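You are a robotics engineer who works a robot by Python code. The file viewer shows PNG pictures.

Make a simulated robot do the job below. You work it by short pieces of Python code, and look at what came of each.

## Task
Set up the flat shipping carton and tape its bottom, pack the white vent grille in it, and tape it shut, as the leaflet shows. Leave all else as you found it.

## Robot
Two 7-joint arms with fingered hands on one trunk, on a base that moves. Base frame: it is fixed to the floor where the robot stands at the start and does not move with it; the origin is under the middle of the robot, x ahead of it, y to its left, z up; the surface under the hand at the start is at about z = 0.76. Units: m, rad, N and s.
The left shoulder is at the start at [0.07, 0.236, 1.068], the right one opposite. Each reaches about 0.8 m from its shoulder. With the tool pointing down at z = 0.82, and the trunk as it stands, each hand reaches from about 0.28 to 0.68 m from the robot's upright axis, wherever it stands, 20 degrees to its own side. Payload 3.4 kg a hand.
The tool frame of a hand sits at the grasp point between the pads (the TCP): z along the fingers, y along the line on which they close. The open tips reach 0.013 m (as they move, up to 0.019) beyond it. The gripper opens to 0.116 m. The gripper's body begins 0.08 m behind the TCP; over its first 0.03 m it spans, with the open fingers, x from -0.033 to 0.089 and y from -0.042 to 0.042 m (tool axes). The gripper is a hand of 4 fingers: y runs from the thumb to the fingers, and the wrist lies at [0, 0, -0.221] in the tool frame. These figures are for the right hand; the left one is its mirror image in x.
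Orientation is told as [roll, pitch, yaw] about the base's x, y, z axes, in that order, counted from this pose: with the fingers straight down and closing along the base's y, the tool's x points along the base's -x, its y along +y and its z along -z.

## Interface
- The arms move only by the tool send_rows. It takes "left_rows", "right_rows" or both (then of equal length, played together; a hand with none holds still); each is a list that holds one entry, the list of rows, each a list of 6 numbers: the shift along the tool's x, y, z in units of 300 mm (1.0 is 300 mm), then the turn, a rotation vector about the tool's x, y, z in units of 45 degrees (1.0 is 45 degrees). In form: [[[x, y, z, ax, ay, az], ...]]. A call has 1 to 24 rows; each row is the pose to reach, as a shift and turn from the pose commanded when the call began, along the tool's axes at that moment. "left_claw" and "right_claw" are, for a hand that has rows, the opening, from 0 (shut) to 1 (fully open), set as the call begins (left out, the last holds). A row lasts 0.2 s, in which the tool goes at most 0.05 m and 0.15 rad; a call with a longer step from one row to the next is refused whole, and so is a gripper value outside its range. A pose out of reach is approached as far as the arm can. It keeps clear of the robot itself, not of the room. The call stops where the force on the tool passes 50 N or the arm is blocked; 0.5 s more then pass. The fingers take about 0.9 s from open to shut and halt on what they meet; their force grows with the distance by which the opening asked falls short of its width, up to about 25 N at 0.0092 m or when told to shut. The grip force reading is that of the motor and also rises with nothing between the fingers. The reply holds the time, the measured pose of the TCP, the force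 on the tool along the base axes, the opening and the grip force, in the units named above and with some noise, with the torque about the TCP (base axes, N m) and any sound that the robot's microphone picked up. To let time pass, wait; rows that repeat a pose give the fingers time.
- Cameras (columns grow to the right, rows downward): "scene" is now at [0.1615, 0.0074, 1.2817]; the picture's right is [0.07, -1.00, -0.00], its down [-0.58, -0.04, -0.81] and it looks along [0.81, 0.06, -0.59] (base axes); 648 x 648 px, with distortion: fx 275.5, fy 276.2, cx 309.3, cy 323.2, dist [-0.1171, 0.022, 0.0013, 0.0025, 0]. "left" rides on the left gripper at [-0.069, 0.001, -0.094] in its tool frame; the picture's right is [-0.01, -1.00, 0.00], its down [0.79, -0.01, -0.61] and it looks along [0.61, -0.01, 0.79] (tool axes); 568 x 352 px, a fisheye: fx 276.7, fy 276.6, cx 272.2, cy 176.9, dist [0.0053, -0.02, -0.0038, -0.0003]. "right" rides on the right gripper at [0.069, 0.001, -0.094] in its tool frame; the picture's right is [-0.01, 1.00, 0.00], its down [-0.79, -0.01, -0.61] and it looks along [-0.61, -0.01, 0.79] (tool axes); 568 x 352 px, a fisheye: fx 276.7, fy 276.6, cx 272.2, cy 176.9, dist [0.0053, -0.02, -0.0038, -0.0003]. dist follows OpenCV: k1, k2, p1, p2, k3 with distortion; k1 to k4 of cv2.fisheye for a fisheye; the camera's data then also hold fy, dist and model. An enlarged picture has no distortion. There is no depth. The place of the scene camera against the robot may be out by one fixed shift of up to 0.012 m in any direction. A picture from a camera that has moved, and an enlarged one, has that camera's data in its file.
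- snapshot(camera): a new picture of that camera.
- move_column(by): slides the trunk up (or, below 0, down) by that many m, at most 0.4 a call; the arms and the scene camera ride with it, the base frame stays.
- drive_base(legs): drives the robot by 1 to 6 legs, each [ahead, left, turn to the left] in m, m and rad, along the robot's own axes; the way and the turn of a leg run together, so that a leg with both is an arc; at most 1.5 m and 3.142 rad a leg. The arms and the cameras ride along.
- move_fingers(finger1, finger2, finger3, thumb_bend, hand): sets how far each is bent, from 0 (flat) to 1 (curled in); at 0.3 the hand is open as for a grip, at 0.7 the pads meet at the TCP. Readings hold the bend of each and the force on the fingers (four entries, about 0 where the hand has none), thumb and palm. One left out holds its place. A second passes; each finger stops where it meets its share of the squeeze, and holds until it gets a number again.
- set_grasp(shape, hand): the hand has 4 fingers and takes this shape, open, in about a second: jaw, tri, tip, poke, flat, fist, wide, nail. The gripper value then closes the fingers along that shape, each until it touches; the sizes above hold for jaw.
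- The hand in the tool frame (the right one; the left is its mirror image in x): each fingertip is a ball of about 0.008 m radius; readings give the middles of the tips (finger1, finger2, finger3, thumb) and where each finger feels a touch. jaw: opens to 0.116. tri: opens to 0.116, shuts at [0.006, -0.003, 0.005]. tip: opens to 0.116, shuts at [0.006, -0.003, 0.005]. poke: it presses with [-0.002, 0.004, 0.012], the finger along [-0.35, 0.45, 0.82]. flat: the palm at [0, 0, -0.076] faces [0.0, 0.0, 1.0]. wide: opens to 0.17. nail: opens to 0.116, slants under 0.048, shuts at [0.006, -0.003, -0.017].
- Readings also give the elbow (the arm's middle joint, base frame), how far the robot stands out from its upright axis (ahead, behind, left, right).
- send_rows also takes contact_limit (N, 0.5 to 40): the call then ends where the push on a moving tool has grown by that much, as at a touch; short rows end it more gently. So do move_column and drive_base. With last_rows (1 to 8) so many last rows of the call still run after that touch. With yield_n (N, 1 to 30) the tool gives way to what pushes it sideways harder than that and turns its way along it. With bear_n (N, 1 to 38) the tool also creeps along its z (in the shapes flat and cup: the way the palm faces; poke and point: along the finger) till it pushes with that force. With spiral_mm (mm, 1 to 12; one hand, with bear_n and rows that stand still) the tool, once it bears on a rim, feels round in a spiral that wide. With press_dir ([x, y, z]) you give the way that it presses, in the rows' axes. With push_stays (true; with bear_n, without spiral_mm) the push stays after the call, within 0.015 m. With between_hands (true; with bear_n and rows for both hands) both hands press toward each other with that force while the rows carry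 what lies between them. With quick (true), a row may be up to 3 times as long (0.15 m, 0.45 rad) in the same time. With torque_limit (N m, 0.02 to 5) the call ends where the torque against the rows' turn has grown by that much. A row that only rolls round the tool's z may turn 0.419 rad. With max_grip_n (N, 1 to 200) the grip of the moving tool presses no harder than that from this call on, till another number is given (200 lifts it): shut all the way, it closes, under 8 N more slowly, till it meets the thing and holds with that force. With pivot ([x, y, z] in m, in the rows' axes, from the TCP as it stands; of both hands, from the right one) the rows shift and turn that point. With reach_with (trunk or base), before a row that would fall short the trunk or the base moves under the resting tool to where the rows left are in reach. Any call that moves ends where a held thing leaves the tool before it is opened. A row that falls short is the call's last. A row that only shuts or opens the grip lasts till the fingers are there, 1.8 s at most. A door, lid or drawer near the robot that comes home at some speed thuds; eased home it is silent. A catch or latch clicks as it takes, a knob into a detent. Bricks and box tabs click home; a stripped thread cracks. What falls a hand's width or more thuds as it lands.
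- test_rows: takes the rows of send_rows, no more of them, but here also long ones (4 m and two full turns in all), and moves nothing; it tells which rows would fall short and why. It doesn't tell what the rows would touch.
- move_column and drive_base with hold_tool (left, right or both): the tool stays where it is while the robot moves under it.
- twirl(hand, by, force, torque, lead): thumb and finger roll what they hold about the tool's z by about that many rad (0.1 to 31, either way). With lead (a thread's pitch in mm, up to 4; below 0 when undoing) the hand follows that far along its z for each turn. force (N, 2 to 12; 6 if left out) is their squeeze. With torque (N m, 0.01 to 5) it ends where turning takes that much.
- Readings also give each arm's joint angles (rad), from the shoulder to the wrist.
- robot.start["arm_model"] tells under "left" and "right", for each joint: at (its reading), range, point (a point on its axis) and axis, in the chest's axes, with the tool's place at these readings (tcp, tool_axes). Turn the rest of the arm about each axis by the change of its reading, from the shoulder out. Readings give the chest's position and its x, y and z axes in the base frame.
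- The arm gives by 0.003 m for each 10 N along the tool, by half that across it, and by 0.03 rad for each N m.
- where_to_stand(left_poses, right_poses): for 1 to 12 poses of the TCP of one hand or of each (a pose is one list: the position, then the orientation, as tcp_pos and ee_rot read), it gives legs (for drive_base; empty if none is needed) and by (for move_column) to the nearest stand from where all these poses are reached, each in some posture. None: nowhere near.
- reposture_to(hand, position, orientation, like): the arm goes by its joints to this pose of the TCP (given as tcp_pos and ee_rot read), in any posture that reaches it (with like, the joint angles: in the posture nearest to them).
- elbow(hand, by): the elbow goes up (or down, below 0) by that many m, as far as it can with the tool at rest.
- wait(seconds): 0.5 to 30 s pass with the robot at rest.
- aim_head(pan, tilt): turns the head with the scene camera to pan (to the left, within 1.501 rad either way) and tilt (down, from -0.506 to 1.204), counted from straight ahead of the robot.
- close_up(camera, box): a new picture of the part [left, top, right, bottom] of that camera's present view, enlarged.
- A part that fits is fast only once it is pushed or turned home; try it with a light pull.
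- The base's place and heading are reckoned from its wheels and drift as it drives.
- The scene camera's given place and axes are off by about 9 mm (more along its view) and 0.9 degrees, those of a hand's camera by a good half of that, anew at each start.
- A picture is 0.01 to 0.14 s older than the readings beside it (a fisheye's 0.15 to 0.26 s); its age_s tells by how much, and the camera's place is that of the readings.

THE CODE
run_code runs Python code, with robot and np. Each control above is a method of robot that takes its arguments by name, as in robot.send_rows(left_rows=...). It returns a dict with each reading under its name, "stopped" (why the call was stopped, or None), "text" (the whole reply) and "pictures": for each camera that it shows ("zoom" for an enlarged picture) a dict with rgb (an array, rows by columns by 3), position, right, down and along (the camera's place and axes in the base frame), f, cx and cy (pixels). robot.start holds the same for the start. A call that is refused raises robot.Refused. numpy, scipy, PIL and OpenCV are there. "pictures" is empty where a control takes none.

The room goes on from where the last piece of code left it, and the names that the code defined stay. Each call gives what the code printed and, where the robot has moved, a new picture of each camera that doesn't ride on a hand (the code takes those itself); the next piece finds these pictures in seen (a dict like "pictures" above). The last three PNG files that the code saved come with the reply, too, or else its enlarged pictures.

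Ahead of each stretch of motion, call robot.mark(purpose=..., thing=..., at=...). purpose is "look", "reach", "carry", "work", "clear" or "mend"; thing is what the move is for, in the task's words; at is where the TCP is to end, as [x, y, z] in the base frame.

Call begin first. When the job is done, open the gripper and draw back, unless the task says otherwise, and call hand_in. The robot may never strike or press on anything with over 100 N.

Request:
begin()

```text
The code runs in /workdir/runs/start0.
clock: 0.0
left_tcp_pos: [0.5246, 0.1496, 0.9601]
left_ee_rot: [0.001, 0.0, 0.0]
left_contact_force: [-0.4, -0.6, -0.1]
left_ft_torque: [-0.02, -0.05, -0.04]
left_finger_gap: 0.1159
left_grip_force: 0.0
left_shape: jaw
left_bend: [0.3, 0.3, 0.3, 0.3]
left_finger forces: [0.0, 0.0, 0.0, 0.1, 0.1, 0.1]
left_fingertips: [[-0.0192, 0.0657, 0.0049], [0.0182, 0.0662, 0.0044], [0.0192, -0.0664, 0.005], [-0.0184, -0.0659, 0.0052]]
left_joint angles: [1.543, 0.529, -1.168, 1.44, -1.653, 1.95, -0.681]
left_elbow: [0.3174, 0.3522, 1.0725]
right_tcp_pos: [0.4872, -0.2868, 0.9594]
right_ee_rot: [0.001, 0.001, 0.001]
right_contact_force: [0.5, 0.4, -0.2]
right_ft_torque: [-0.01, 0.0, 0.01]
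right_finger_gap: 0.1158
right_grip_force: 0.0
right_shape: jaw
right_bend: [0.3, 0.3, 0.3, 0.3]
right_finger forces: [0.0, 0.0, 0.0, 0.0, 0.1, 0.1]
right_fingertips: [[0.0191, 0.0659, 0.0049], [-0.0189, 0.0658, 0.0053], [-0.0189, -0.0657, 0.0049], [0.019, -0.0662, 0.0054]]
right_joint angles: [1.41, 0.925, -1.005, 1.663, -1.637, 2.011, 2.267]
right_elbow: [0.2545, -0.4351, 1.054]
trunk travel left (down, up): [-0.575, 0.365]
robot x, y, heading: [0.0014, -0.0005, -0.002]
stands out: [0.619, 0.263, 0.426, 0.515]
chest position: [0.0036, -0.0004, 1.0693]
chest axes: [[1.0, 0.0, -0.0032], [0.0, 1.0, 0.0005], [0.0032, -0.0005, 1.0]]
head pan, tilt: [0.075, 0.623]
at 0 s; pictures: scene
```

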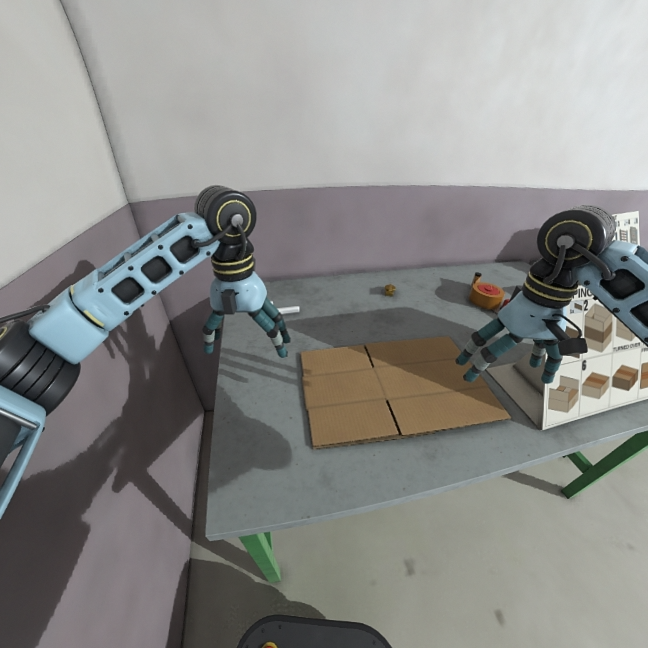

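```python
import numpy as np, cv2
from PIL import Image
print(robot.start.keys())
s=robot.snapshot(camera="scene")
print(s.keys())
p=s['pictures']['scene']
print({k:v for k,v in p.items() if k!='rgb'})
z=robot.close_up(camera="scene", box=[448,200,648,440])
Image.fromarray(z['pictures']['zoom']['rgb']).save('a.png')
for c in ['left','right']:
    r=robot.snapshot(camera=c)
    Image.fromarray(r['pictures'][c]['rgb']).save(c+'.png')
print(robot.start['arm_model'])
```

```text
dict_keys(['stopped', 'text', 'clock', 'left_tcp_pos', 'left_ee_rot', 'left_contact_force', 'left_ft_torque', 'left_finger_gap', 'left_grip_force', 'left_shape', 'left_bend', 'left_finger forces', 'left_fingertips', 'left_joint angles', 'left_elbow', 'right_tcp_pos', 'right_ee_rot', 'right_contact_force', 'right_ft_torque', 'right_finger_gap', 'right_grip_force', 'right_shape', 'right_bend', 'right_finger forces', 'right_fingertips', 'right_joint angles', 'right_elbow', 'trunk travel left (down, up)', 'robot x, y, heading', 'stands out', 'chest position', 'chest axes', 'head pan, tilt', 'pictures', 'arm_model'])
dict_keys(['stopped', 'text', 'taken', 'pictures'])
{'position': array([0.1615, 0.0074, 1.2817]), 'right': array([ 7.500e-02, -9.972e-01, -8.000e-04]), 'down': array([-0.5845, -0.0433, -0.8103]), 'along': array([ 0.8079,  0.0612, -0.5861]), 'f': 275.5, 'cx': 309.3, 'cy': 323.2, 'fy': 276.2, 'dist': array([-0.1171,  0.022 ,  0.0013,  0.0025,  0.    ]), 'model': 'radial', 'age_s': 0.024}
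{'left': {'at': [1.54217, 0.52849, -1.16832, 1.4392, -1.65283, 1.95006, -0.6812], 'range': [[-1.15192, 2.96706], [-0.40143, 2.56563], [-2.56563, 2.56563], [0.03491, 2.51327], [-2.86234, 2.86234], [-2.00713, 2.00713], [-3.00197, 3.00197]], 'point': [[0.0666, 0.1697, 0.0002], [0.0666, 0.2366, 0.0002], [0.1374, 0.278, -0.0016], [0.3163, 0.3518, 0.005], [0.3957, 0.299, 0.0392], [0.516, 0.1501, 0.1164], [0.5163, 0.1501, 0.0614]], 'axis': [[0.0, -1.0, 0.0005], [0.0255, 0.0005, 0.9997], [-0.8633, -0.5042, 0.0223], [0.1739, -0.3387, -0.9247], [-0.583, 0.7214, -0.3739], [0.7767, 0.6298, 0.004], [-0.0056, 0.0004, 1.0]], 'slides': [False, False, False, False, False, False, False], 'tcp': [0.5172, 0.15, -0.105], 'tool_axes': [[-1.0, -0.0001, -0.0056], [-0.0001, 1.0, -0.0004], [0.0056, -0.0004, -1.0]]}, 'right': {'at': [1.40953, 0.92433, -1.00566, 1.66347, -1.63642, 2.01114, 2.26683], 'range': [[-1.15192, 2.96706], [-0.40143, 2.56563], [-2.56563, 2.56563], [0.03491, 2.51327], [-2.86234, 2.86234], [-2.00713, 2.00713], [-3.00197, 3.00197]], 'point': [[0.0666, -0.1686, 0.0004], [0.0666, -0.2355, 0.0004], [0.1154, -0.301, -0.0073], [0.2508, -0.4393, -0.0133], [0.337, -0.4043, 0.0268], [0.4797, -0.2845, 0.1155], [0.48, -0.2845, 0.0605]], 'axis': [[0.0, -1.0, 0.0005], [-0.1574, -0.0005, -0.9875], [0.5949, -0.7982, -0.0944], [-0.2892, -0.3222, 0.9014], [0.6917, 0.5806, 0.4294], [-0.6414, 0.7672, -0.0042], [0.0054, -0.001, -1.0]], 'slides': [False, False, False, False, False, False, False], 'tcp': [0.4809, -0.2847, -0.1059], 'tool_axes': [[-1.0, -0.0002, -0.0054], [-0.0002, 1.0, -0.001], [0.0054, -0.001, -1.0]]}}
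at 0 s; pictures: a.png, left.png, right.png
```

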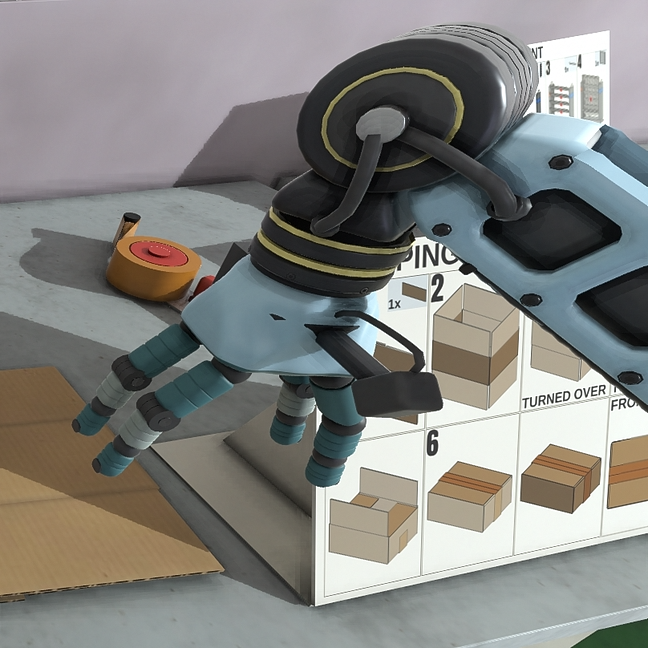

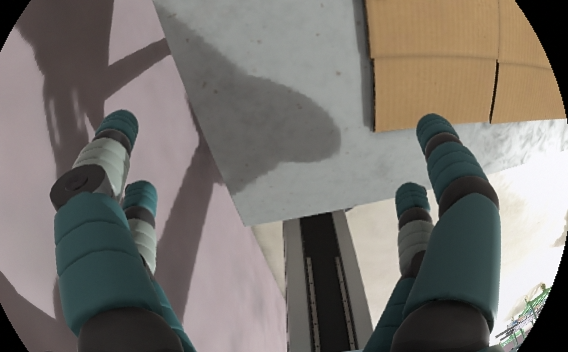

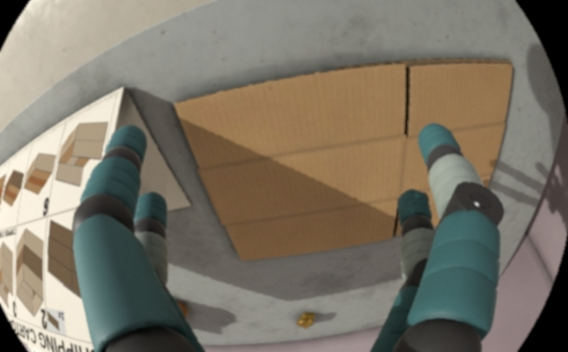

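```python
robot.mark(purpose="look", thing="leaflet", at=[0.487,-0.287,0.96])
r=robot.aim_head(pan=-0.7, tilt=0.55)
print(r['text'])
```

```text
clock: 1.5
left_tcp_pos: [0.5249, 0.1494, 0.9602]
left_ee_rot: [0.003, 0.001, 0.0]
left_contact_force: [-0.7, 0.2, -0.3]
left_ft_torque: [0.01, -0.01, -0.01]
left_finger_gap: 0.1159
left_grip_force: 0.0
left_shape: jaw
left_bend: [0.3, 0.3, 0.3, 0.3]
left_finger forces: [0.0, 0.0, 0.0, 0.0, 0.0, 0.0]
left_fingertips: [[-0.0192, 0.0657, 0.0049], [0.0182, 0.0662, 0.0044], [0.0192, -0.0664, 0.005], [-0.0184, -0.0659, 0.0052]]
left_joint angles: [1.543, 0.527, -1.169, 1.436, -1.653, 1.951, -0.682]
left_elbow: [0.3203, 0.3529, 1.0734]
right_tcp_pos: [0.4873, -0.2864, 0.9597]
right_ee_rot: [0.001, 0.001, 0.001]
right_contact_force: [-0.3, 0.9, 0.5]
right_ft_torque: [0.01, 0.01, 0.01]
right_finger_gap: 0.1158
right_grip_force: 0.2
right_shape: jaw
right_bend: [0.3, 0.3, 0.3, 0.3]
right_finger forces: [0.1, 0.0, 0.0, 0.1, 0.0, 0.0]
right_fingertips: [[0.0191, 0.0659, 0.0049], [-0.0189, 0.0658, 0.0053], [-0.0189, -0.0657, 0.0049], [0.019, -0.0662, 0.0054]]
right_joint angles: [1.41, 0.923, -1.005, 1.662, -1.635, 2.012, 2.267]
right_elbow: [0.2569, -0.441, 1.0549]
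trunk travel left (down, up): [-0.575, 0.365]
robot x, y, heading: [0.0014, -0.0005, -0.002]
stands out: [0.619, 0.263, 0.425, 0.515]
chest position: [0.0036, -0.0004, 1.0693]
chest axes: [[1.0, 0.0, -0.0032], [0.0, 1.0, 0.0005], [0.0032, -0.0005, 1.0]]
head pan, tilt: [-0.7, 0.548]
at 2 s; pictures: scene
```

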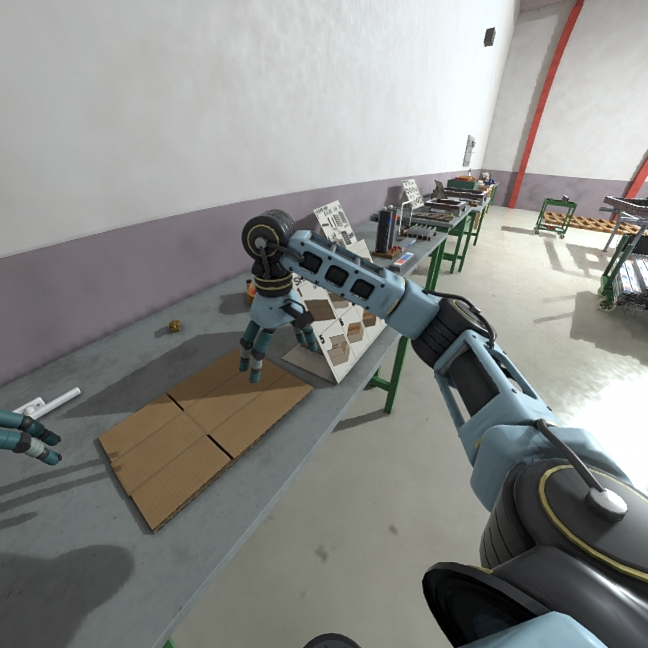

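```python
from scipy.spatial.transform import Rotation as Rot, Slerp
np.set_printoptions(precision=4, suppress=True, linewidth=160)
R0=np.diag([-1.,1,-1])
def rpy2R(r): return Rot.from_euler('xyz',r).as_matrix()@R0
def R2rpy(R): return Rot.from_matrix(R@R0.T).as_euler('xyz')
def ray(p,uv):
    uv=np.atleast_2d(np.array(uv,float))
    K=np.array([[p['f'],0,p['cx']],[0,p.get('fy',p['f']),p['cy']],[0,0,1]])
    m=p.get('model',None)
    if m is None or p.get('dist') is None: n=np.c_[(uv[:,0]-p['cx'])/p['f'],(uv[:,1]-p['cy'])/p.get('fy',p['f'])]
    elif 'fish' in m: n=cv2.fisheye.undistortPoints(uv.reshape(-1,1,2),K,np.array(p['dist'],float)).reshape(-1,2)
    else: n=cv2.undistortPointsIter(uv.reshape(-1,1,2),K,np.array(p['dist'],float),None,None,(3,100,1e-9)).reshape(-1,2)
    d=n[:,:1]*np.array(p['right'])+n[:,1:]*np.array(p['down'])+np.array(p['along'])
    return d/np.linalg.norm(d,axis=1,keepdims=True)
def onz(p,uv,z):
    d=ray(p,uv); o=np.array(p['position'])
    return o+d*((z-o[2])/d[:,2:])
def proj(p,X):
    X=np.atleast_2d(np.array(X,float))-np.array(p['position'])
    c=np.c_[X@p['right'],X@p['down'],X@p['along']]
    K=np.array([[p['f'],0,p['cx']],[0,p.get('fy',p['f']),p['cy']],[0,0,1]])
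    m=p.get('model',None)
    if m is None or p.get('dist') is None: return np.c_[c[:,0]/c[:,2]*p['f']+p['cx'],c[:,1]/c[:,2]*p.get('fy',p['f'])+p['cy']]
    if 'fish' in m: return cv2.fisheye.projectPoints(c.reshape(-1,1,3),np.zeros(3),np.zeros(3),K,np.array(p['dist'],float))[0].reshape(-1,2)
    return cv2.projectPoints(c.reshape(-1,1,3),np.zeros(3),np.zeros(3),K,np.array(p['dist'],float))[0].reshape(-1,2)
def tri(views):
    A=np.zeros((3,3));b=np.zeros(3);L=[]
    for p,uv in views:
        d=ray(p,uv)[0];o=np.array(p['position']);M=np.eye(3)-np.outer(d,d);A+=M;b+=M@o;L.append((M,o))
    X=np.linalg.solve(A,b)
    return X,[round(float(np.linalg.norm(M@(X-o))),4) for M,o in L]
def save(p,n,scale=1):
    im=Image.fromarray(p['rgb'])
    if scale!=1: im=im.resize((int(im.width*scale),int(im.height*scale)),Image.LANCZOS)
    im.save(n)
def snap(c): return robot.snapshot(camera=c)['pictures'][c]
def zoom(c,box): return robot.close_up(camera=c,box=[int(b) for b in box])['pictures']['zoom']
P0=robot.start['pictures']['scene']
print('carton',onz(P0,[[301,352],[312,448],[511,420],[447,335],[365,344],[400,436]],0.765))
print('table',onz(P0,[[206,537],[648,427],[222,283],[500,262]],0.76))
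print('leaflet',onz(P0,[[541,430],[648,400],[487,367]],0.76))
print('tape',onz(P0,[[487,305]],0.76), 'ball',onz(P0,[[390,293]],0.76),'white',onz(P0,[[298,310]],0.77))
L0=snap('left');R0p=snap('right')
print(onz(L0,[[373,131],[246,226]],0.765), onz(R0p,[[175,103],[511,62],[241,261],[408,64],[123,88]],0.765))
z=zoom('scene',[0,340,140,480]);save(z,'a.png')
z=zoom('scene',[270,180,450,360]);save(z,'b.png')
print({k:v for k,v in z.items() if k!='rgb'})
```

```text
carton [[ 0.7352  0.0743  0.765 ]
 [ 0.4512  0.0245  0.765 ]
 [ 0.5364 -0.421   0.765 ]
 [ 0.8437 -0.3683  0.765 ]
 [ 0.7831 -0.1078  0.765 ]
 [ 0.489  -0.1568  0.765 ]]
table [[ 0.2774  0.1864  0.76  ]
 [ 0.5281 -0.7598  0.76  ]
 [ 1.1362  0.4433  0.76  ]
 [ 1.4827 -0.8642  0.76  ]]
leaflet [[ 0.5142 -0.4846  0.76  ]
 [ 0.6094 -0.8394  0.76  ]
 [ 0.7126 -0.4413  0.76  ]]
tape [[ 1.0464 -0.5917  0.76  ]] ball [[ 1.1012 -0.233   0.76  ]] white [[0.9401 0.1048 0.77  ]]
[[0.4443 0.0232 0.765 ]
 [0.2767 0.1855 0.765 ]] [[ 0.5306 -0.3978  0.765 ]
 [ 0.4456  0.039   0.765 ]
 [ 0.8277 -0.3442  0.765 ]
 [ 0.4808 -0.1328  0.765 ]
 [ 0.5048 -0.4622  0.765 ]]
{'position': array([ 0.139 , -0.0721,  1.2899]), 'right': array([-0.6436, -0.7653,  0.0016]), 'down': array([-0.4017,  0.336 , -0.8519]), 'along': array([ 0.6515, -0.549 , -0.5236]), 'f': 937.7, 'cx': 139.4, 'cy': 519.0, 'age_s': 0.038}
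at 2 s; pictures: a.png, b.png
```

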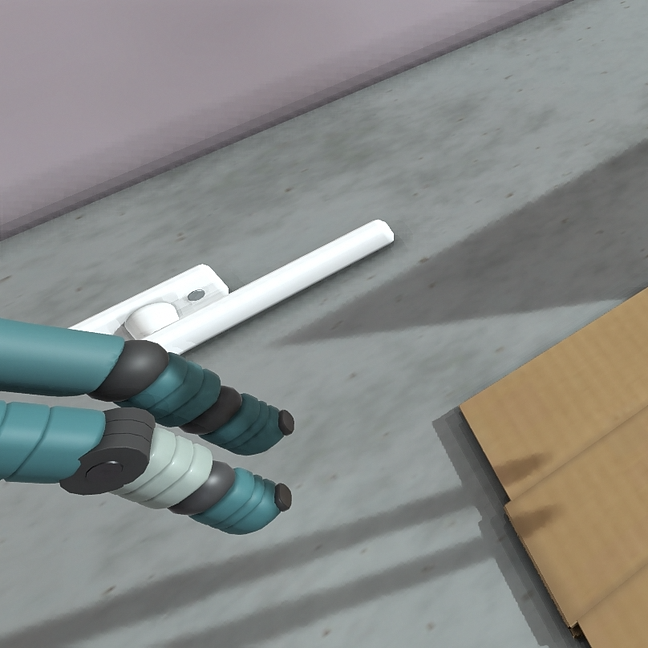

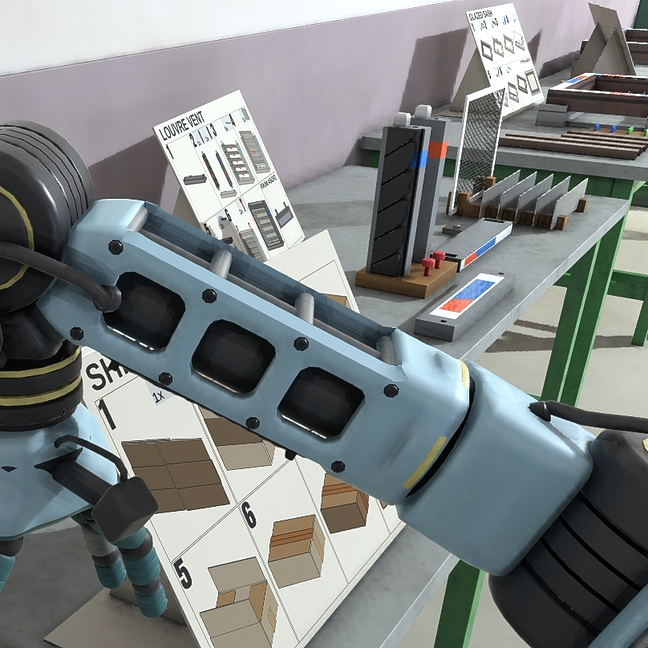

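```python
ST={'last':r}
CMD={}
def meas(h,r=None):
    r=r or ST['last']
    return np.array(r[h+'_tcp_pos'],float), rpy2R(r[h+'_ee_rot'])
def sync(h=None):
    for k in ([h] if h else ['left','right']): CMD[k]=meas(k)
sync()
def brief(r,hs=('left','right')):
    print('t',r['clock'],'stopped:',r['stopped'])
    for h in hs:
        print(' ',h,np.array(r[h+'_tcp_pos']),np.array(r[h+'_ee_rot']),'F',r[h+'_contact_force'],'T',r[h+'_ft_torque'],'gap',r[h+'_finger_gap'],'grip',r[h+'_grip_force'],'ff',r[h+'_finger forces'])
    keys=set(k for k in r.keys())
    for l in r['text'].split('\n'):
        k=l.split(':')[0]
        if k not in keys or 'sound' in k or 'touch' in k or 'mean' in k: print('  |',l)
def rel(base,pose):
    p0,Rb=base;p,R=pose
    return list(Rb.T@(p-p0)/0.3)+list(Rot.from_matrix(Rb.T@R).as_rotvec()/(np.pi/4))
def ang(A,B): return np.linalg.norm(Rot.from_matrix(A.T@B).as_rotvec())
def lerp(a,b,t):
    return a[0]+(b[0]-a[0])*t, a[1]@Rot.from_rotvec(Rot.from_matrix(a[1].T@b[1]).as_rotvec()*t).as_matrix()
def nsteps(a,b,v=0.045,w=0.135):
    return max(1,int(np.ceil(max(np.linalg.norm(b[0]-a[0])/v,ang(a[1],b[1])/w)-1e-6)))
def seg(a,b,n=None,v=0.045,w=0.135):
    n=n or nsteps(a,b,v,w)
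    return [lerp(a,b,(i+1)/n) for i in range(n)]
def path(a,wps,v=0.045,w=0.135):
    out=[]
    for b in wps:
        vv=b[2] if len(b)>2 else v
        b=(np.array(b[0],float),b[1])
        out+=seg(a,b,v=vv,w=w);a=b
    return out
def resample(a,poses,n):
    P=[a]+poses;m=len(poses);out=[]
    for i in range(n):
        s=(i+1)/n*m;k=min(int(s),m-1);out.append(lerp(P[k],P[k+1],s-k))
    return out
def play(left=None,right=None,lc=None,rc=None,quiet=False,**kw):
    H={}
    if left is not None:H['left']=left
    if right is not None:H['right']=right
    n=max(len(v) for v in H.values())
    for h in H:
        if len(H[h])<n:H[h]=resample(CMD[h],H[h],n)
    nch=int(np.ceil(n/24));sz=int(np.ceil(n/nch))
    for i in range(0,n,sz):
        a=dict(kw)
        for h in H:
            a[h+'_rows']=[[[float(x) for x in rel(CMD[h],q)] for q in H[h][i:i+sz]]]
        if i==0:
            if lc is not None:a['left_claw']=float(lc)
            if rc is not None:a['right_claw']=float(rc)
        r=robot.send_rows(**a);ST['last']=r
        if r['stopped']:
            for h in H: sync(h)
            break
        for h in H:
            CMD[h]=H[h][min(i+sz,n)-1]
            m=meas(h)
            if np.linalg.norm(m[0]-CMD[h][0])>0.015 or ang(m[1],CMD[h][1])>0.1 or 'bear_n' in kw or 'yield_n' in kw:
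                if not('bear_n' in kw or 'yield_n' in kw): print('OFF',h,m[0]-CMD[h][0],ang(m[1],CMD[h][1]))
                sync(h)
    if not quiet: brief(r,list(H))
    return r
def go(h,wps,claw=None,v=0.045,w=0.135,**kw):
    ps=path(CMD[h],wps,v,w)
    return play(**{h:ps,h[0]+'c':claw},**kw)
def test(h,wps):
    rows=[[float(x) for x in rel(CMD[h],(np.array(q[0],float),q[1]))] for q in wps]
    t=robot.test_rows(**{h+'_rows':[rows]})
    return t['text']
def ctl(name,**kw):
    r=getattr(robot,name)(**kw);ST['last']=r;return r
print(test('right',[([0.25,-0.55,0.96],rpy2R([0,0,0]))]))
robot.mark(purpose="look", thing="leaflet", at=[0.25,-0.55,0.96])
r=go('right',[([0.25,-0.55,0.96],rpy2R([0,0,0]))])
print(r['pictures'].keys())
```

```text
every row is in reach
right fingertips at the last pose, as now bent (base frame): [[0.229, -0.483, 0.955], [0.267, -0.483, 0.955], [0.267, -0.615, 0.955], [0.229, -0.615, 0.955]]
t 4.4 stopped: None
  right [ 0.2476 -0.5486  0.9609] [0.001 0.001 0.001] F [0.2, -1.1, 0.1] T [-0.04, 0.02, 0.01] gap 0.1158 grip 0.0 ff [0.0, 0.1, 0.1, 0.0, 0.0, 0.0]
dict_keys([])
at 4 s; pictures: scene
```

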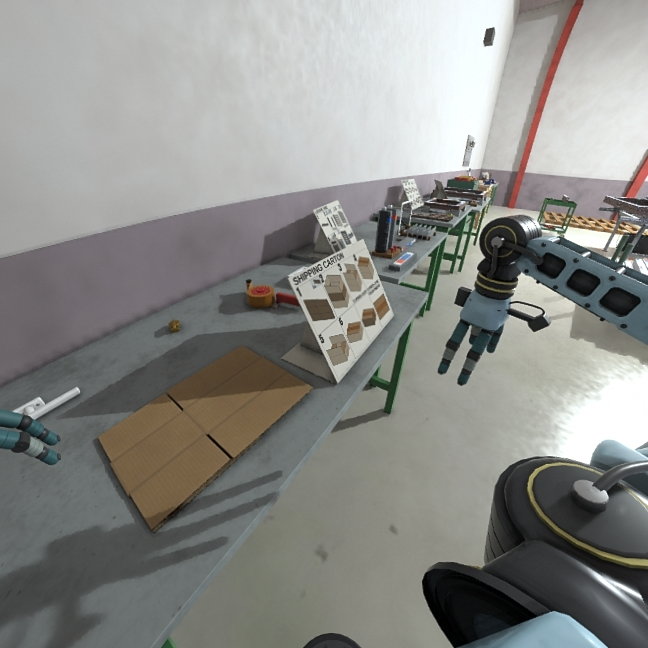

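```python
S1=seen['scene']
z=zoom('scene',[265,232,425,392]);save(z,'a.png',1.6);ZL=z
z=zoom('scene',[230,255,320,345]);save(z,'b.png');ZT=z
save(snap('right'),'c.png',1.6)
```

```text
at 4 s; pictures: a.png, b.png, c.png
```

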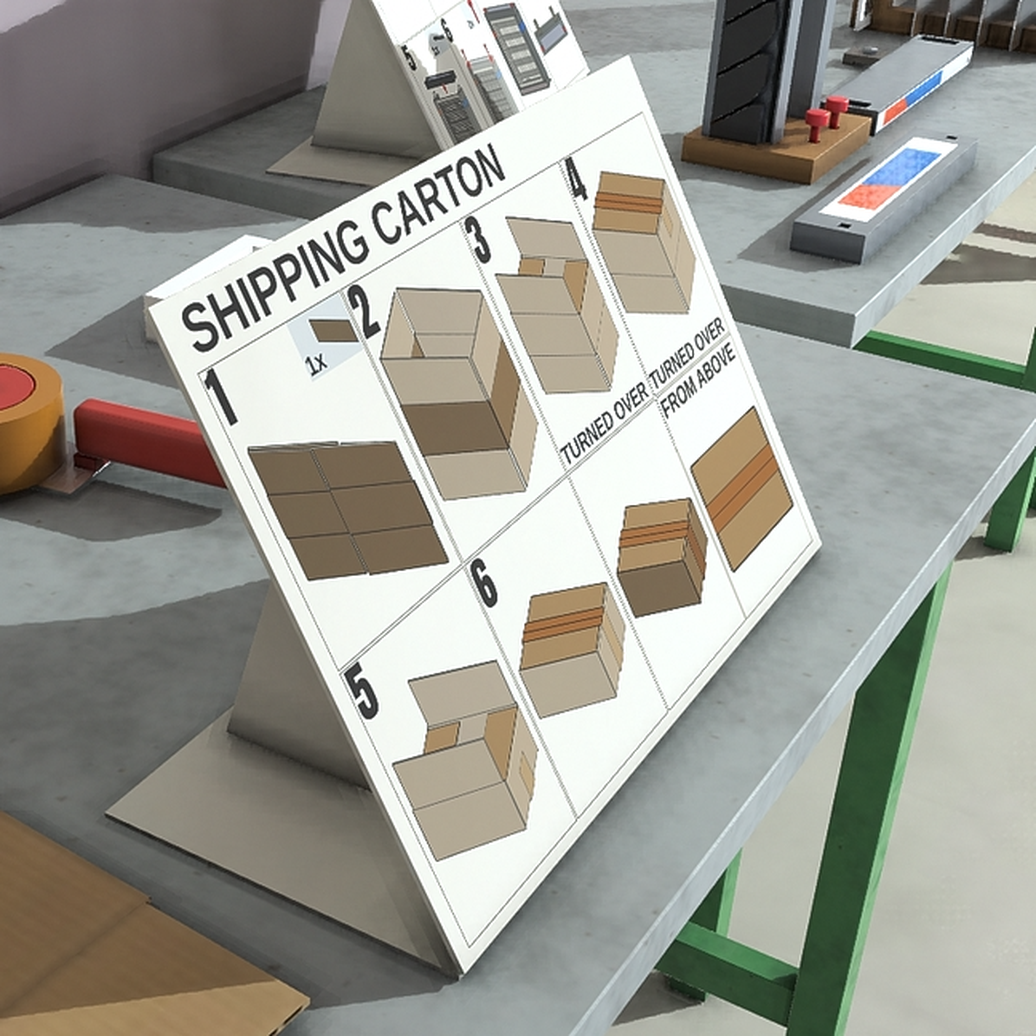

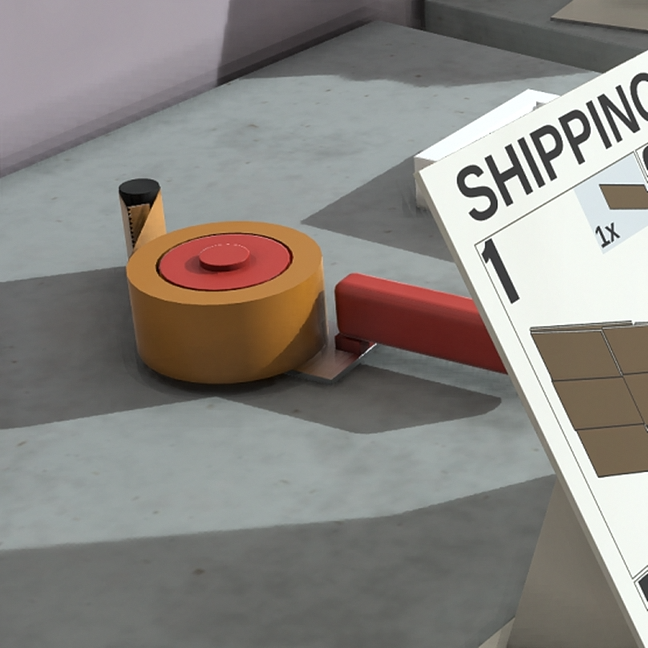

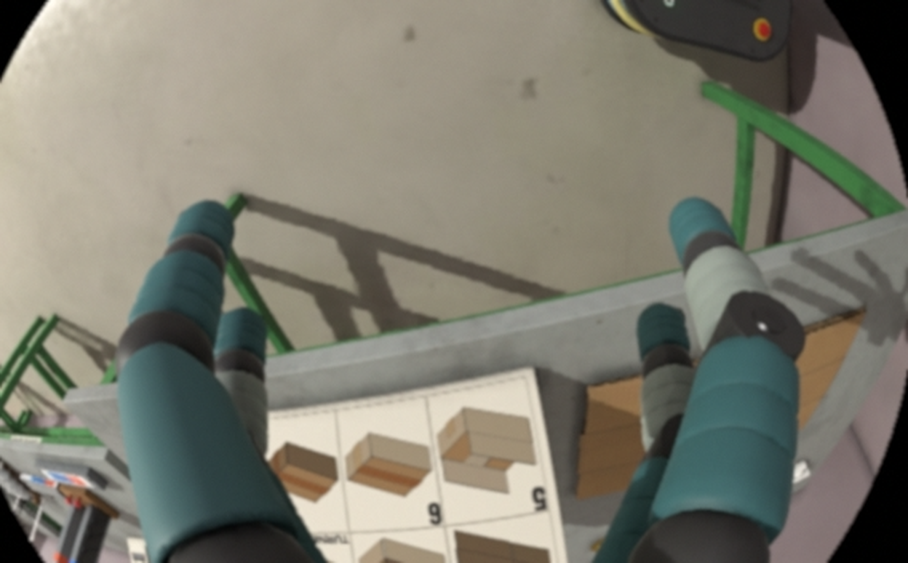

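```python
# corners of the leaflet in ZL (648 scale)
c=np.array([[150,307],[628,56],[821,546],[463,975]])/1.6
dirs=ray(ZL,c)
b0=onz(ZL,c[3],0.762)[0];b1=onz(ZL,c[2],0.762)[0]
print(b0,b1,np.linalg.norm(b1-b0))
e=(b1-b0)/np.linalg.norm(b1-b0)
o=ZL['position']
t0=o+dirs[0]*((b0-o)@e/(dirs[0]@e)); t1=o+dirs[1]*((b1-o)@e/(dirs[1]@e))
print(t0,t1,np.linalg.norm(t0-b0))
up=(t0-b0)
def rect(p,W=1600,H=1130,u0=0,u1=1,v0=0,v1=1):
    U,V=np.meshgrid(np.linspace(u0,u1,W),np.linspace(v1,v0,H))
    X=b0+U.reshape(-1,1)*(b1-b0)+V.reshape(-1,1)*up
    uv=proj(p,X).astype(np.float32).reshape(H,W,2)
    return cv2.remap(p['rgb'],uv[...,0],uv[...,1],cv2.INTER_CUBIC)
za=zoom('scene',[285,240,395,350]); zb=zoom('scene',[290,280,400,390])
A=rect(za);B=rect(zb)
A[600:]=B[600:]
Image.fromarray(A).save('a.png')
```

```text
[ 0.5062 -0.4831  0.762 ] [ 0.6262 -0.9102  0.762 ] 0.44361173255286496
[ 0.6561 -0.441   1.0303] [ 0.778  -0.8676  1.0327] 0.3101917690366659
at 4 s; pictures: a.png
```

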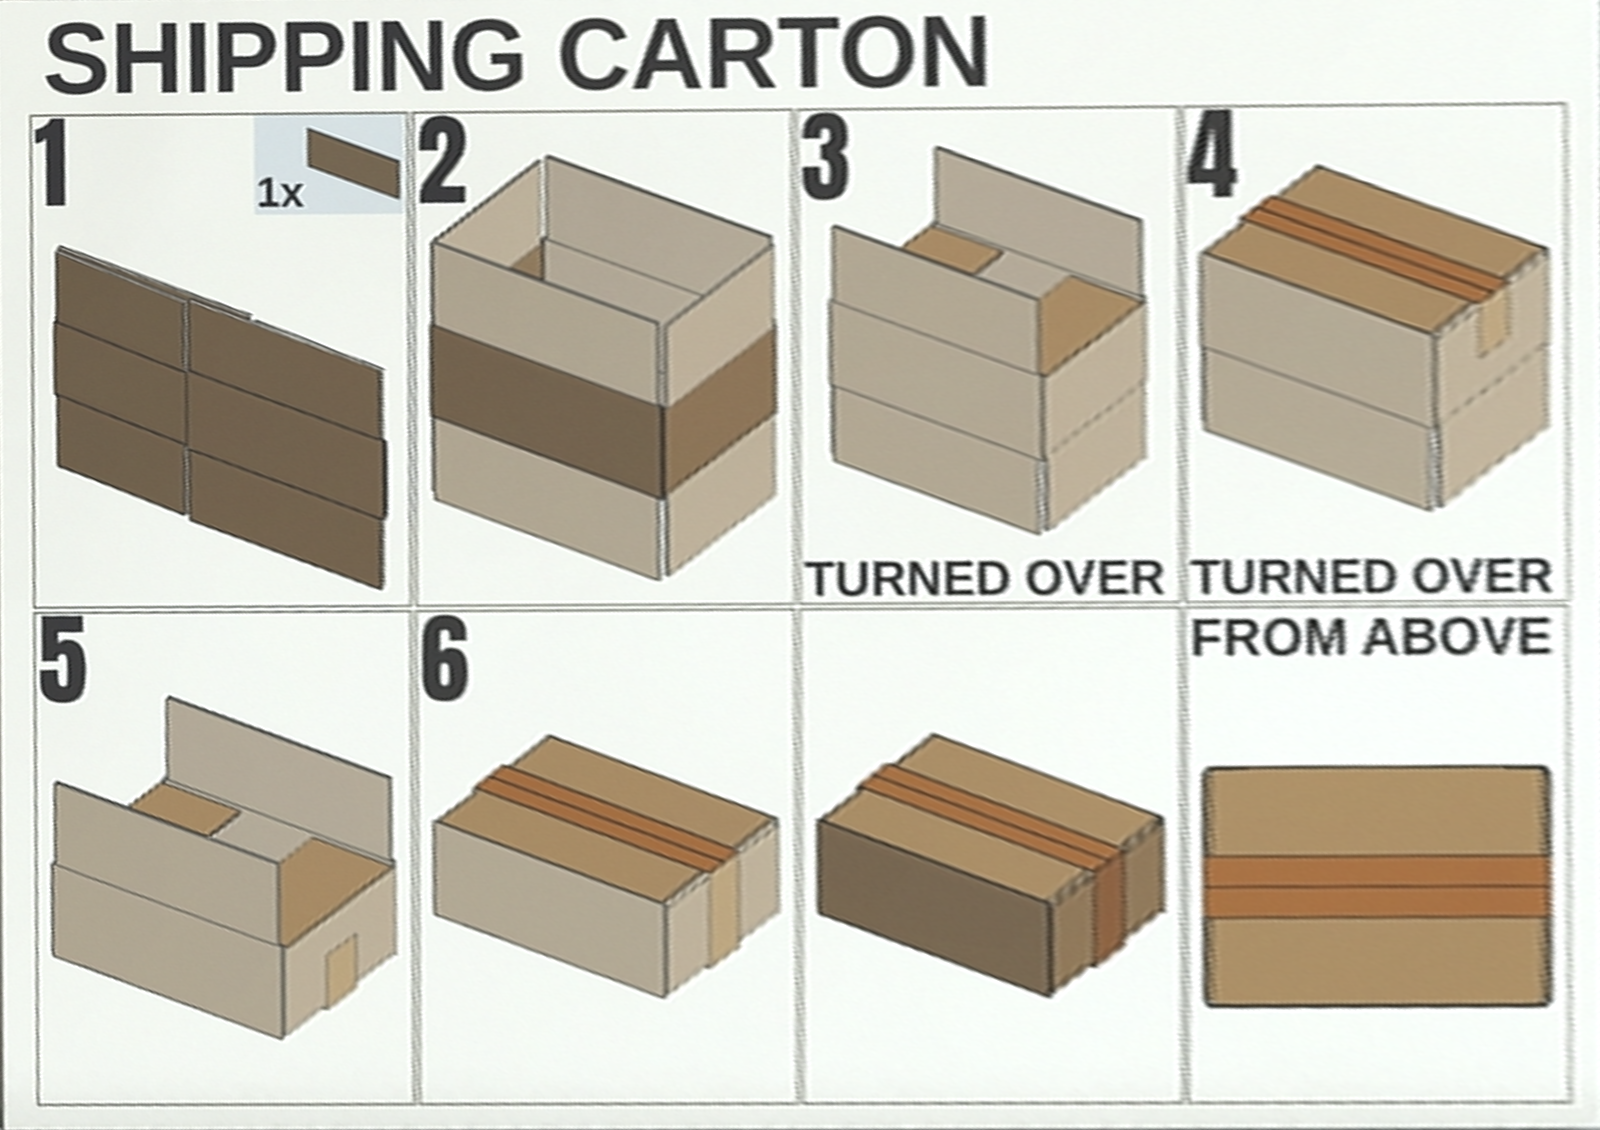

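```python
z=zoom('scene',[85,420,205,540]);save(z,'a.png',1.4);Za=z
z=zoom('scene',[190,350,320,480]);save(z,'b.png',1.4);Zb=z
z=zoom('scene',[238,270,288,320]);save(z,'c.png',1.4)
print('floor/wall',onz(P0,[[183,640],[205,412]],0.0))
```

```text
floor/wall [[0.1477 0.4253 0.    ]
 [1.0393 0.6629 0.    ]]
at 4 s; pictures: a.png, b.png, c.png
```

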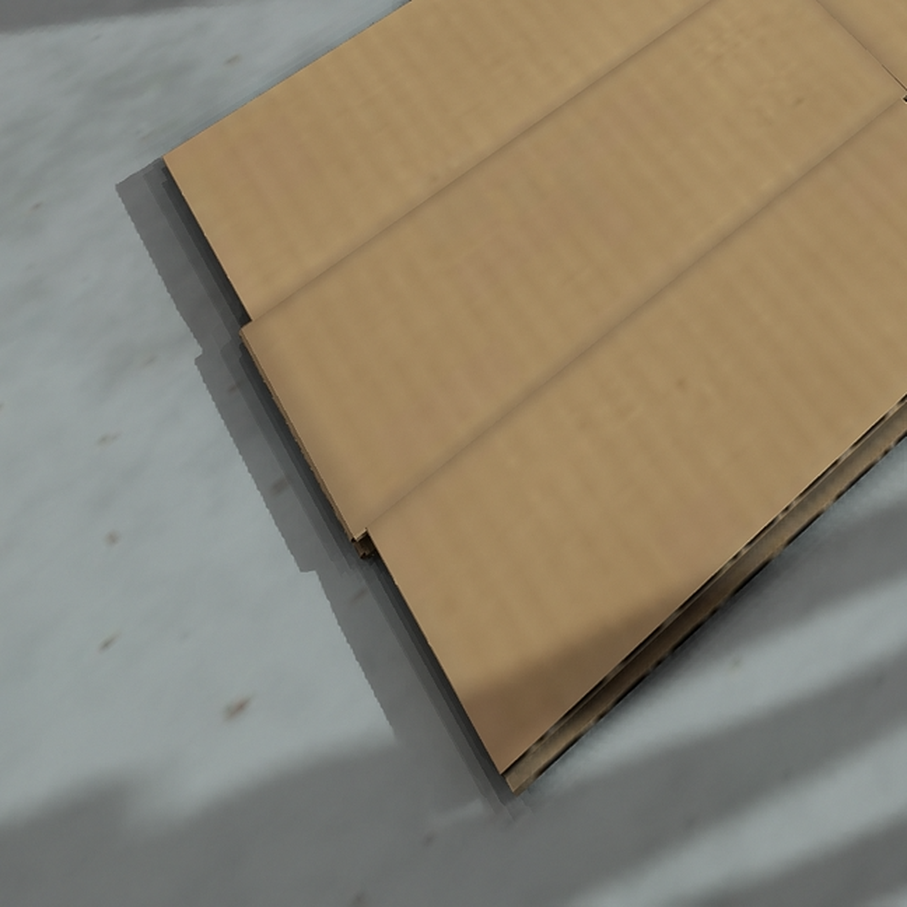

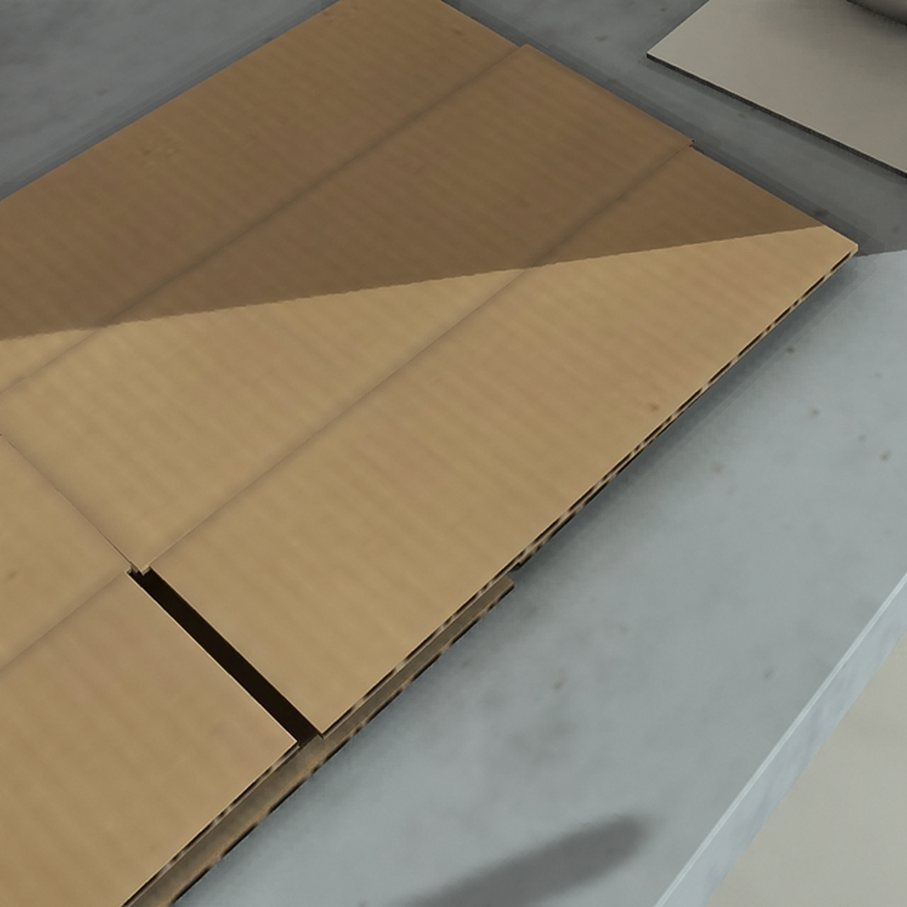

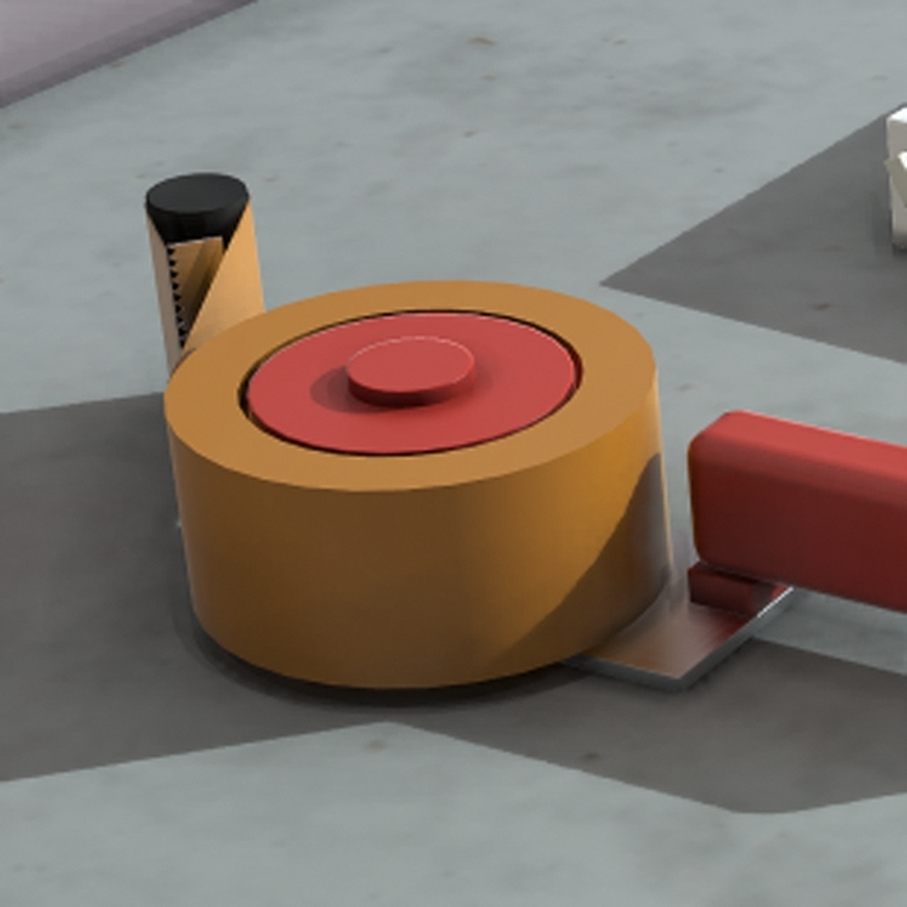

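```python
O=np.array([0.2774,0.1864,0.]);TH=0.259
def Rz(a): return Rot.from_euler('z',a).as_matrix()
def Rx(a): return Rot.from_euler('x',a).as_matrix()
def Ry(a): return Rot.from_euler('y',a).as_matrix()
def toT(X): return (np.array(X,float)-O)@Rz(TH)
def frT(X): return np.array(X,float)@Rz(TH).T+O
print('leg foot',toT(onz(P0,[[275,583],[567,497]],0.0)))
for h in (0.1,0.2,0.3): print('base front',h,onz(P0,[[310,616],[243,640],[385,640]],h))
print('table edge S1',toT(onz(S1,[[160,645],[300,455],[425,293]],0.76)))
print('leaflet plate',toT(onz(ZL,np.array([[106,815],[230,735],[372,790],[463,975]])/1.6,0.763)))
print('carton',toT(onz(Za,np.array([[163,157],[241,330],[356,545],[498,770]])/1.4,0.77)), toT(onz(Zb,np.array([[525,44],[692,141],[857,245],[140,570],[320,733]])/1.4,0.778)), toT(onz(Zb,np.array([[513,585]])/1.4,0.763)))
print('gun',toT(onz(ZT,[[224,262],[139,187]],0.82)),toT(onz(ZT,[[350,277],[470,300]],0.805)),toT(onz(ZT,[[330,381]],0.762)))
print('grille',toT(onz(ZT,[[416,160],[530,90]],0.79)))
```

```text
leg foot [[ 0.0396 -0.0502  0.    ]
 [ 0.0486 -1.3698  0.    ]]
base front 0.1 [[ 0.2408  0.0152  0.1   ]
 [ 0.1681  0.2118  0.1   ]
 [ 0.2018 -0.2119  0.1   ]]
base front 0.2 [[ 0.2341  0.0146  0.2   ]
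 [ 0.1675  0.1945  0.2   ]
 [ 0.1984 -0.1934  0.2   ]]
base front 0.3 [[ 0.2274  0.0139  0.3   ]
 [ 0.167   0.1772  0.3   ]
 [ 0.195  -0.1748  0.3   ]]
table edge S1 [[-0.0125 -0.1334  0.76  ]
 [ 0.0069 -0.4778  0.76  ]
 [ 0.0121 -1.4404  0.76  ]]
leaflet plate [[ 0.2435 -0.7002  0.763 ]
 [ 0.2335 -0.7863  0.763 ]
 [ 0.1497 -0.7898  0.763 ]
 [ 0.0492 -0.7049  0.763 ]]
carton [[ 0.3967 -0.2234  0.77  ]
 [ 0.3053 -0.2133  0.77  ]
 [ 0.2083 -0.206   0.77  ]
 [ 0.1213 -0.203   0.77  ]] [[ 0.2817 -0.6602  0.778 ]
 [ 0.1782 -0.6528  0.778 ]
 [ 0.0865 -0.6426  0.778 ]
 [ 0.1946 -0.3878  0.778 ]
 [ 0.1037 -0.3838  0.778 ]] [[ 0.1001 -0.4606  0.763 ]]
gun [[ 0.5427 -0.93    0.82  ]
 [ 0.6623 -0.9798  0.82  ]] [[ 0.4926 -0.9798  0.805 ]
 [ 0.4173 -0.9958  0.805 ]] [[ 0.4733 -0.9361  0.762 ]]
grille [[ 0.5984 -1.17    0.79  ]
 [ 0.6157 -1.3247  0.79  ]]
at 4 s; pictures: none, as the robot has not moved
```

```python
def basepose(): return np.array(ST['last']['robot x, y, heading'],float)
def leg_to(xy,h):
    b=basepose();th=h-b[2]
    d=Rz(b[2])[:2,:2].T@(np.array(xy[:2])-b[:2])
    if abs(th)>1e-4:
        M=np.array([[np.sin(th),-(1-np.cos(th))],[1-np.cos(th),np.sin(th)]])/th
        d=np.linalg.solve(M,d)
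    return [float(d[0]),float(d[1]),float(th)]
def toTp(h,r=None):
    p,R=meas(h,r);return toT(p),R2rpy(Rz(-TH)@R)
tgt=frT([-0.23,-0.32,0]);leg=leg_to(tgt,TH);print(tgt,leg)
robot.mark(purpose="reach", thing="flat carton", at=[float(x) for x in frT([0.25,-0.2,0.96])])
r=ctl('drive_base',legs=[leg]);sync();brief(r)
print(basepose(),toT([*basepose()[:2],0]),toTp('left'),toTp('right'))
r=ctl('aim_head',pan=-0.1,tilt=0.85)
```

```text
[ 0.137  -0.1818  0.    ] [0.11158878548223616, -0.19777922160612962, 0.261]
t 6.5 stopped: None
  left [0.6045 0.0972 0.9593] [0.003 0.004 0.258] F [0.7, -0.6, 0.1] T [-0.01, 0.01, 0.02] gap 0.1159 grip 0.0 ff [0.0, 0.1, 0.0, 0.0, 0.1, 0.0]
  right [ 0.5158 -0.6463  0.9603] [0.002 0.005 0.257] F [0.2, 0.6, -0.5] T [-0.02, -0.01, -0.01] gap 0.1158 grip 0.0 ff [0.0, 0.0, 0.1, 0.1, 0.0, 0.1]
[ 0.1393 -0.1767  0.259 ] [-0.2265 -0.3156  0.    ] (array([ 0.2933, -0.17  ,  0.9593]), array([ 0.003,  0.004, -0.001])) (array([ 0.0172, -0.866 ,  0.9603]), array([ 0.002,  0.005, -0.002]))
at 8 s; pictures: scene
```

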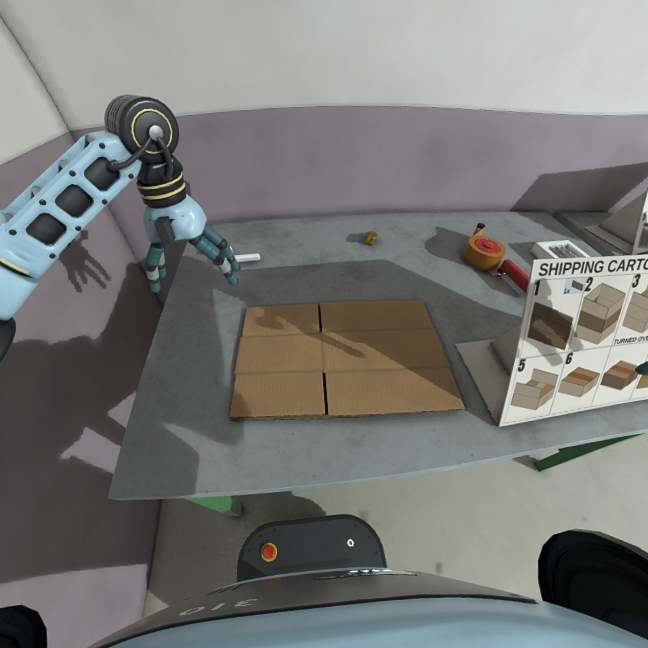

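```python
S2=seen['scene']
def tips(h,r=None):
    r=r or ST['last'];p,R=meas(h,r);return p+np.array(r[h+'_fingertips'])@R.T
def overlay(p,X,name,scale=1.4,lines=None,rad=None):
    im=cv2.resize(p['rgb'],None,fx=scale,fy=scale,interpolation=cv2.INTER_CUBIC).copy()
    X=np.atleast_2d(X)
    for x,q in zip(X,proj(p,X)):
        rr=3 if rad is None else int(rad*p['f']/((x-p['position'])@p['along'])*scale)
        cv2.circle(im,(int(q[0]*scale),int(q[1]*scale)),rr,(255,0,0),1,cv2.LINE_AA)
    for a,b in (lines or []):
        q=proj(p,np.linspace(a,b,12))*scale
        cv2.polylines(im,[q.astype(np.int32)],False,(0,255,0),1,cv2.LINE_AA)
    Image.fromarray(im).save(name)
z=zoom('scene',[130,190,260,320]);overlay(z,tips('left'),'a.png',1.2,rad=0.008);Zh=z
z=zoom('scene',[215,235,475,495]);save(z,'b.png',1.6);Zc=z
z=zoom('scene',[455,190,595,330]);save(z,'c.png',1.6);Zg=z
```

```text
at 8 s; pictures: a.png, b.png, c.png
```

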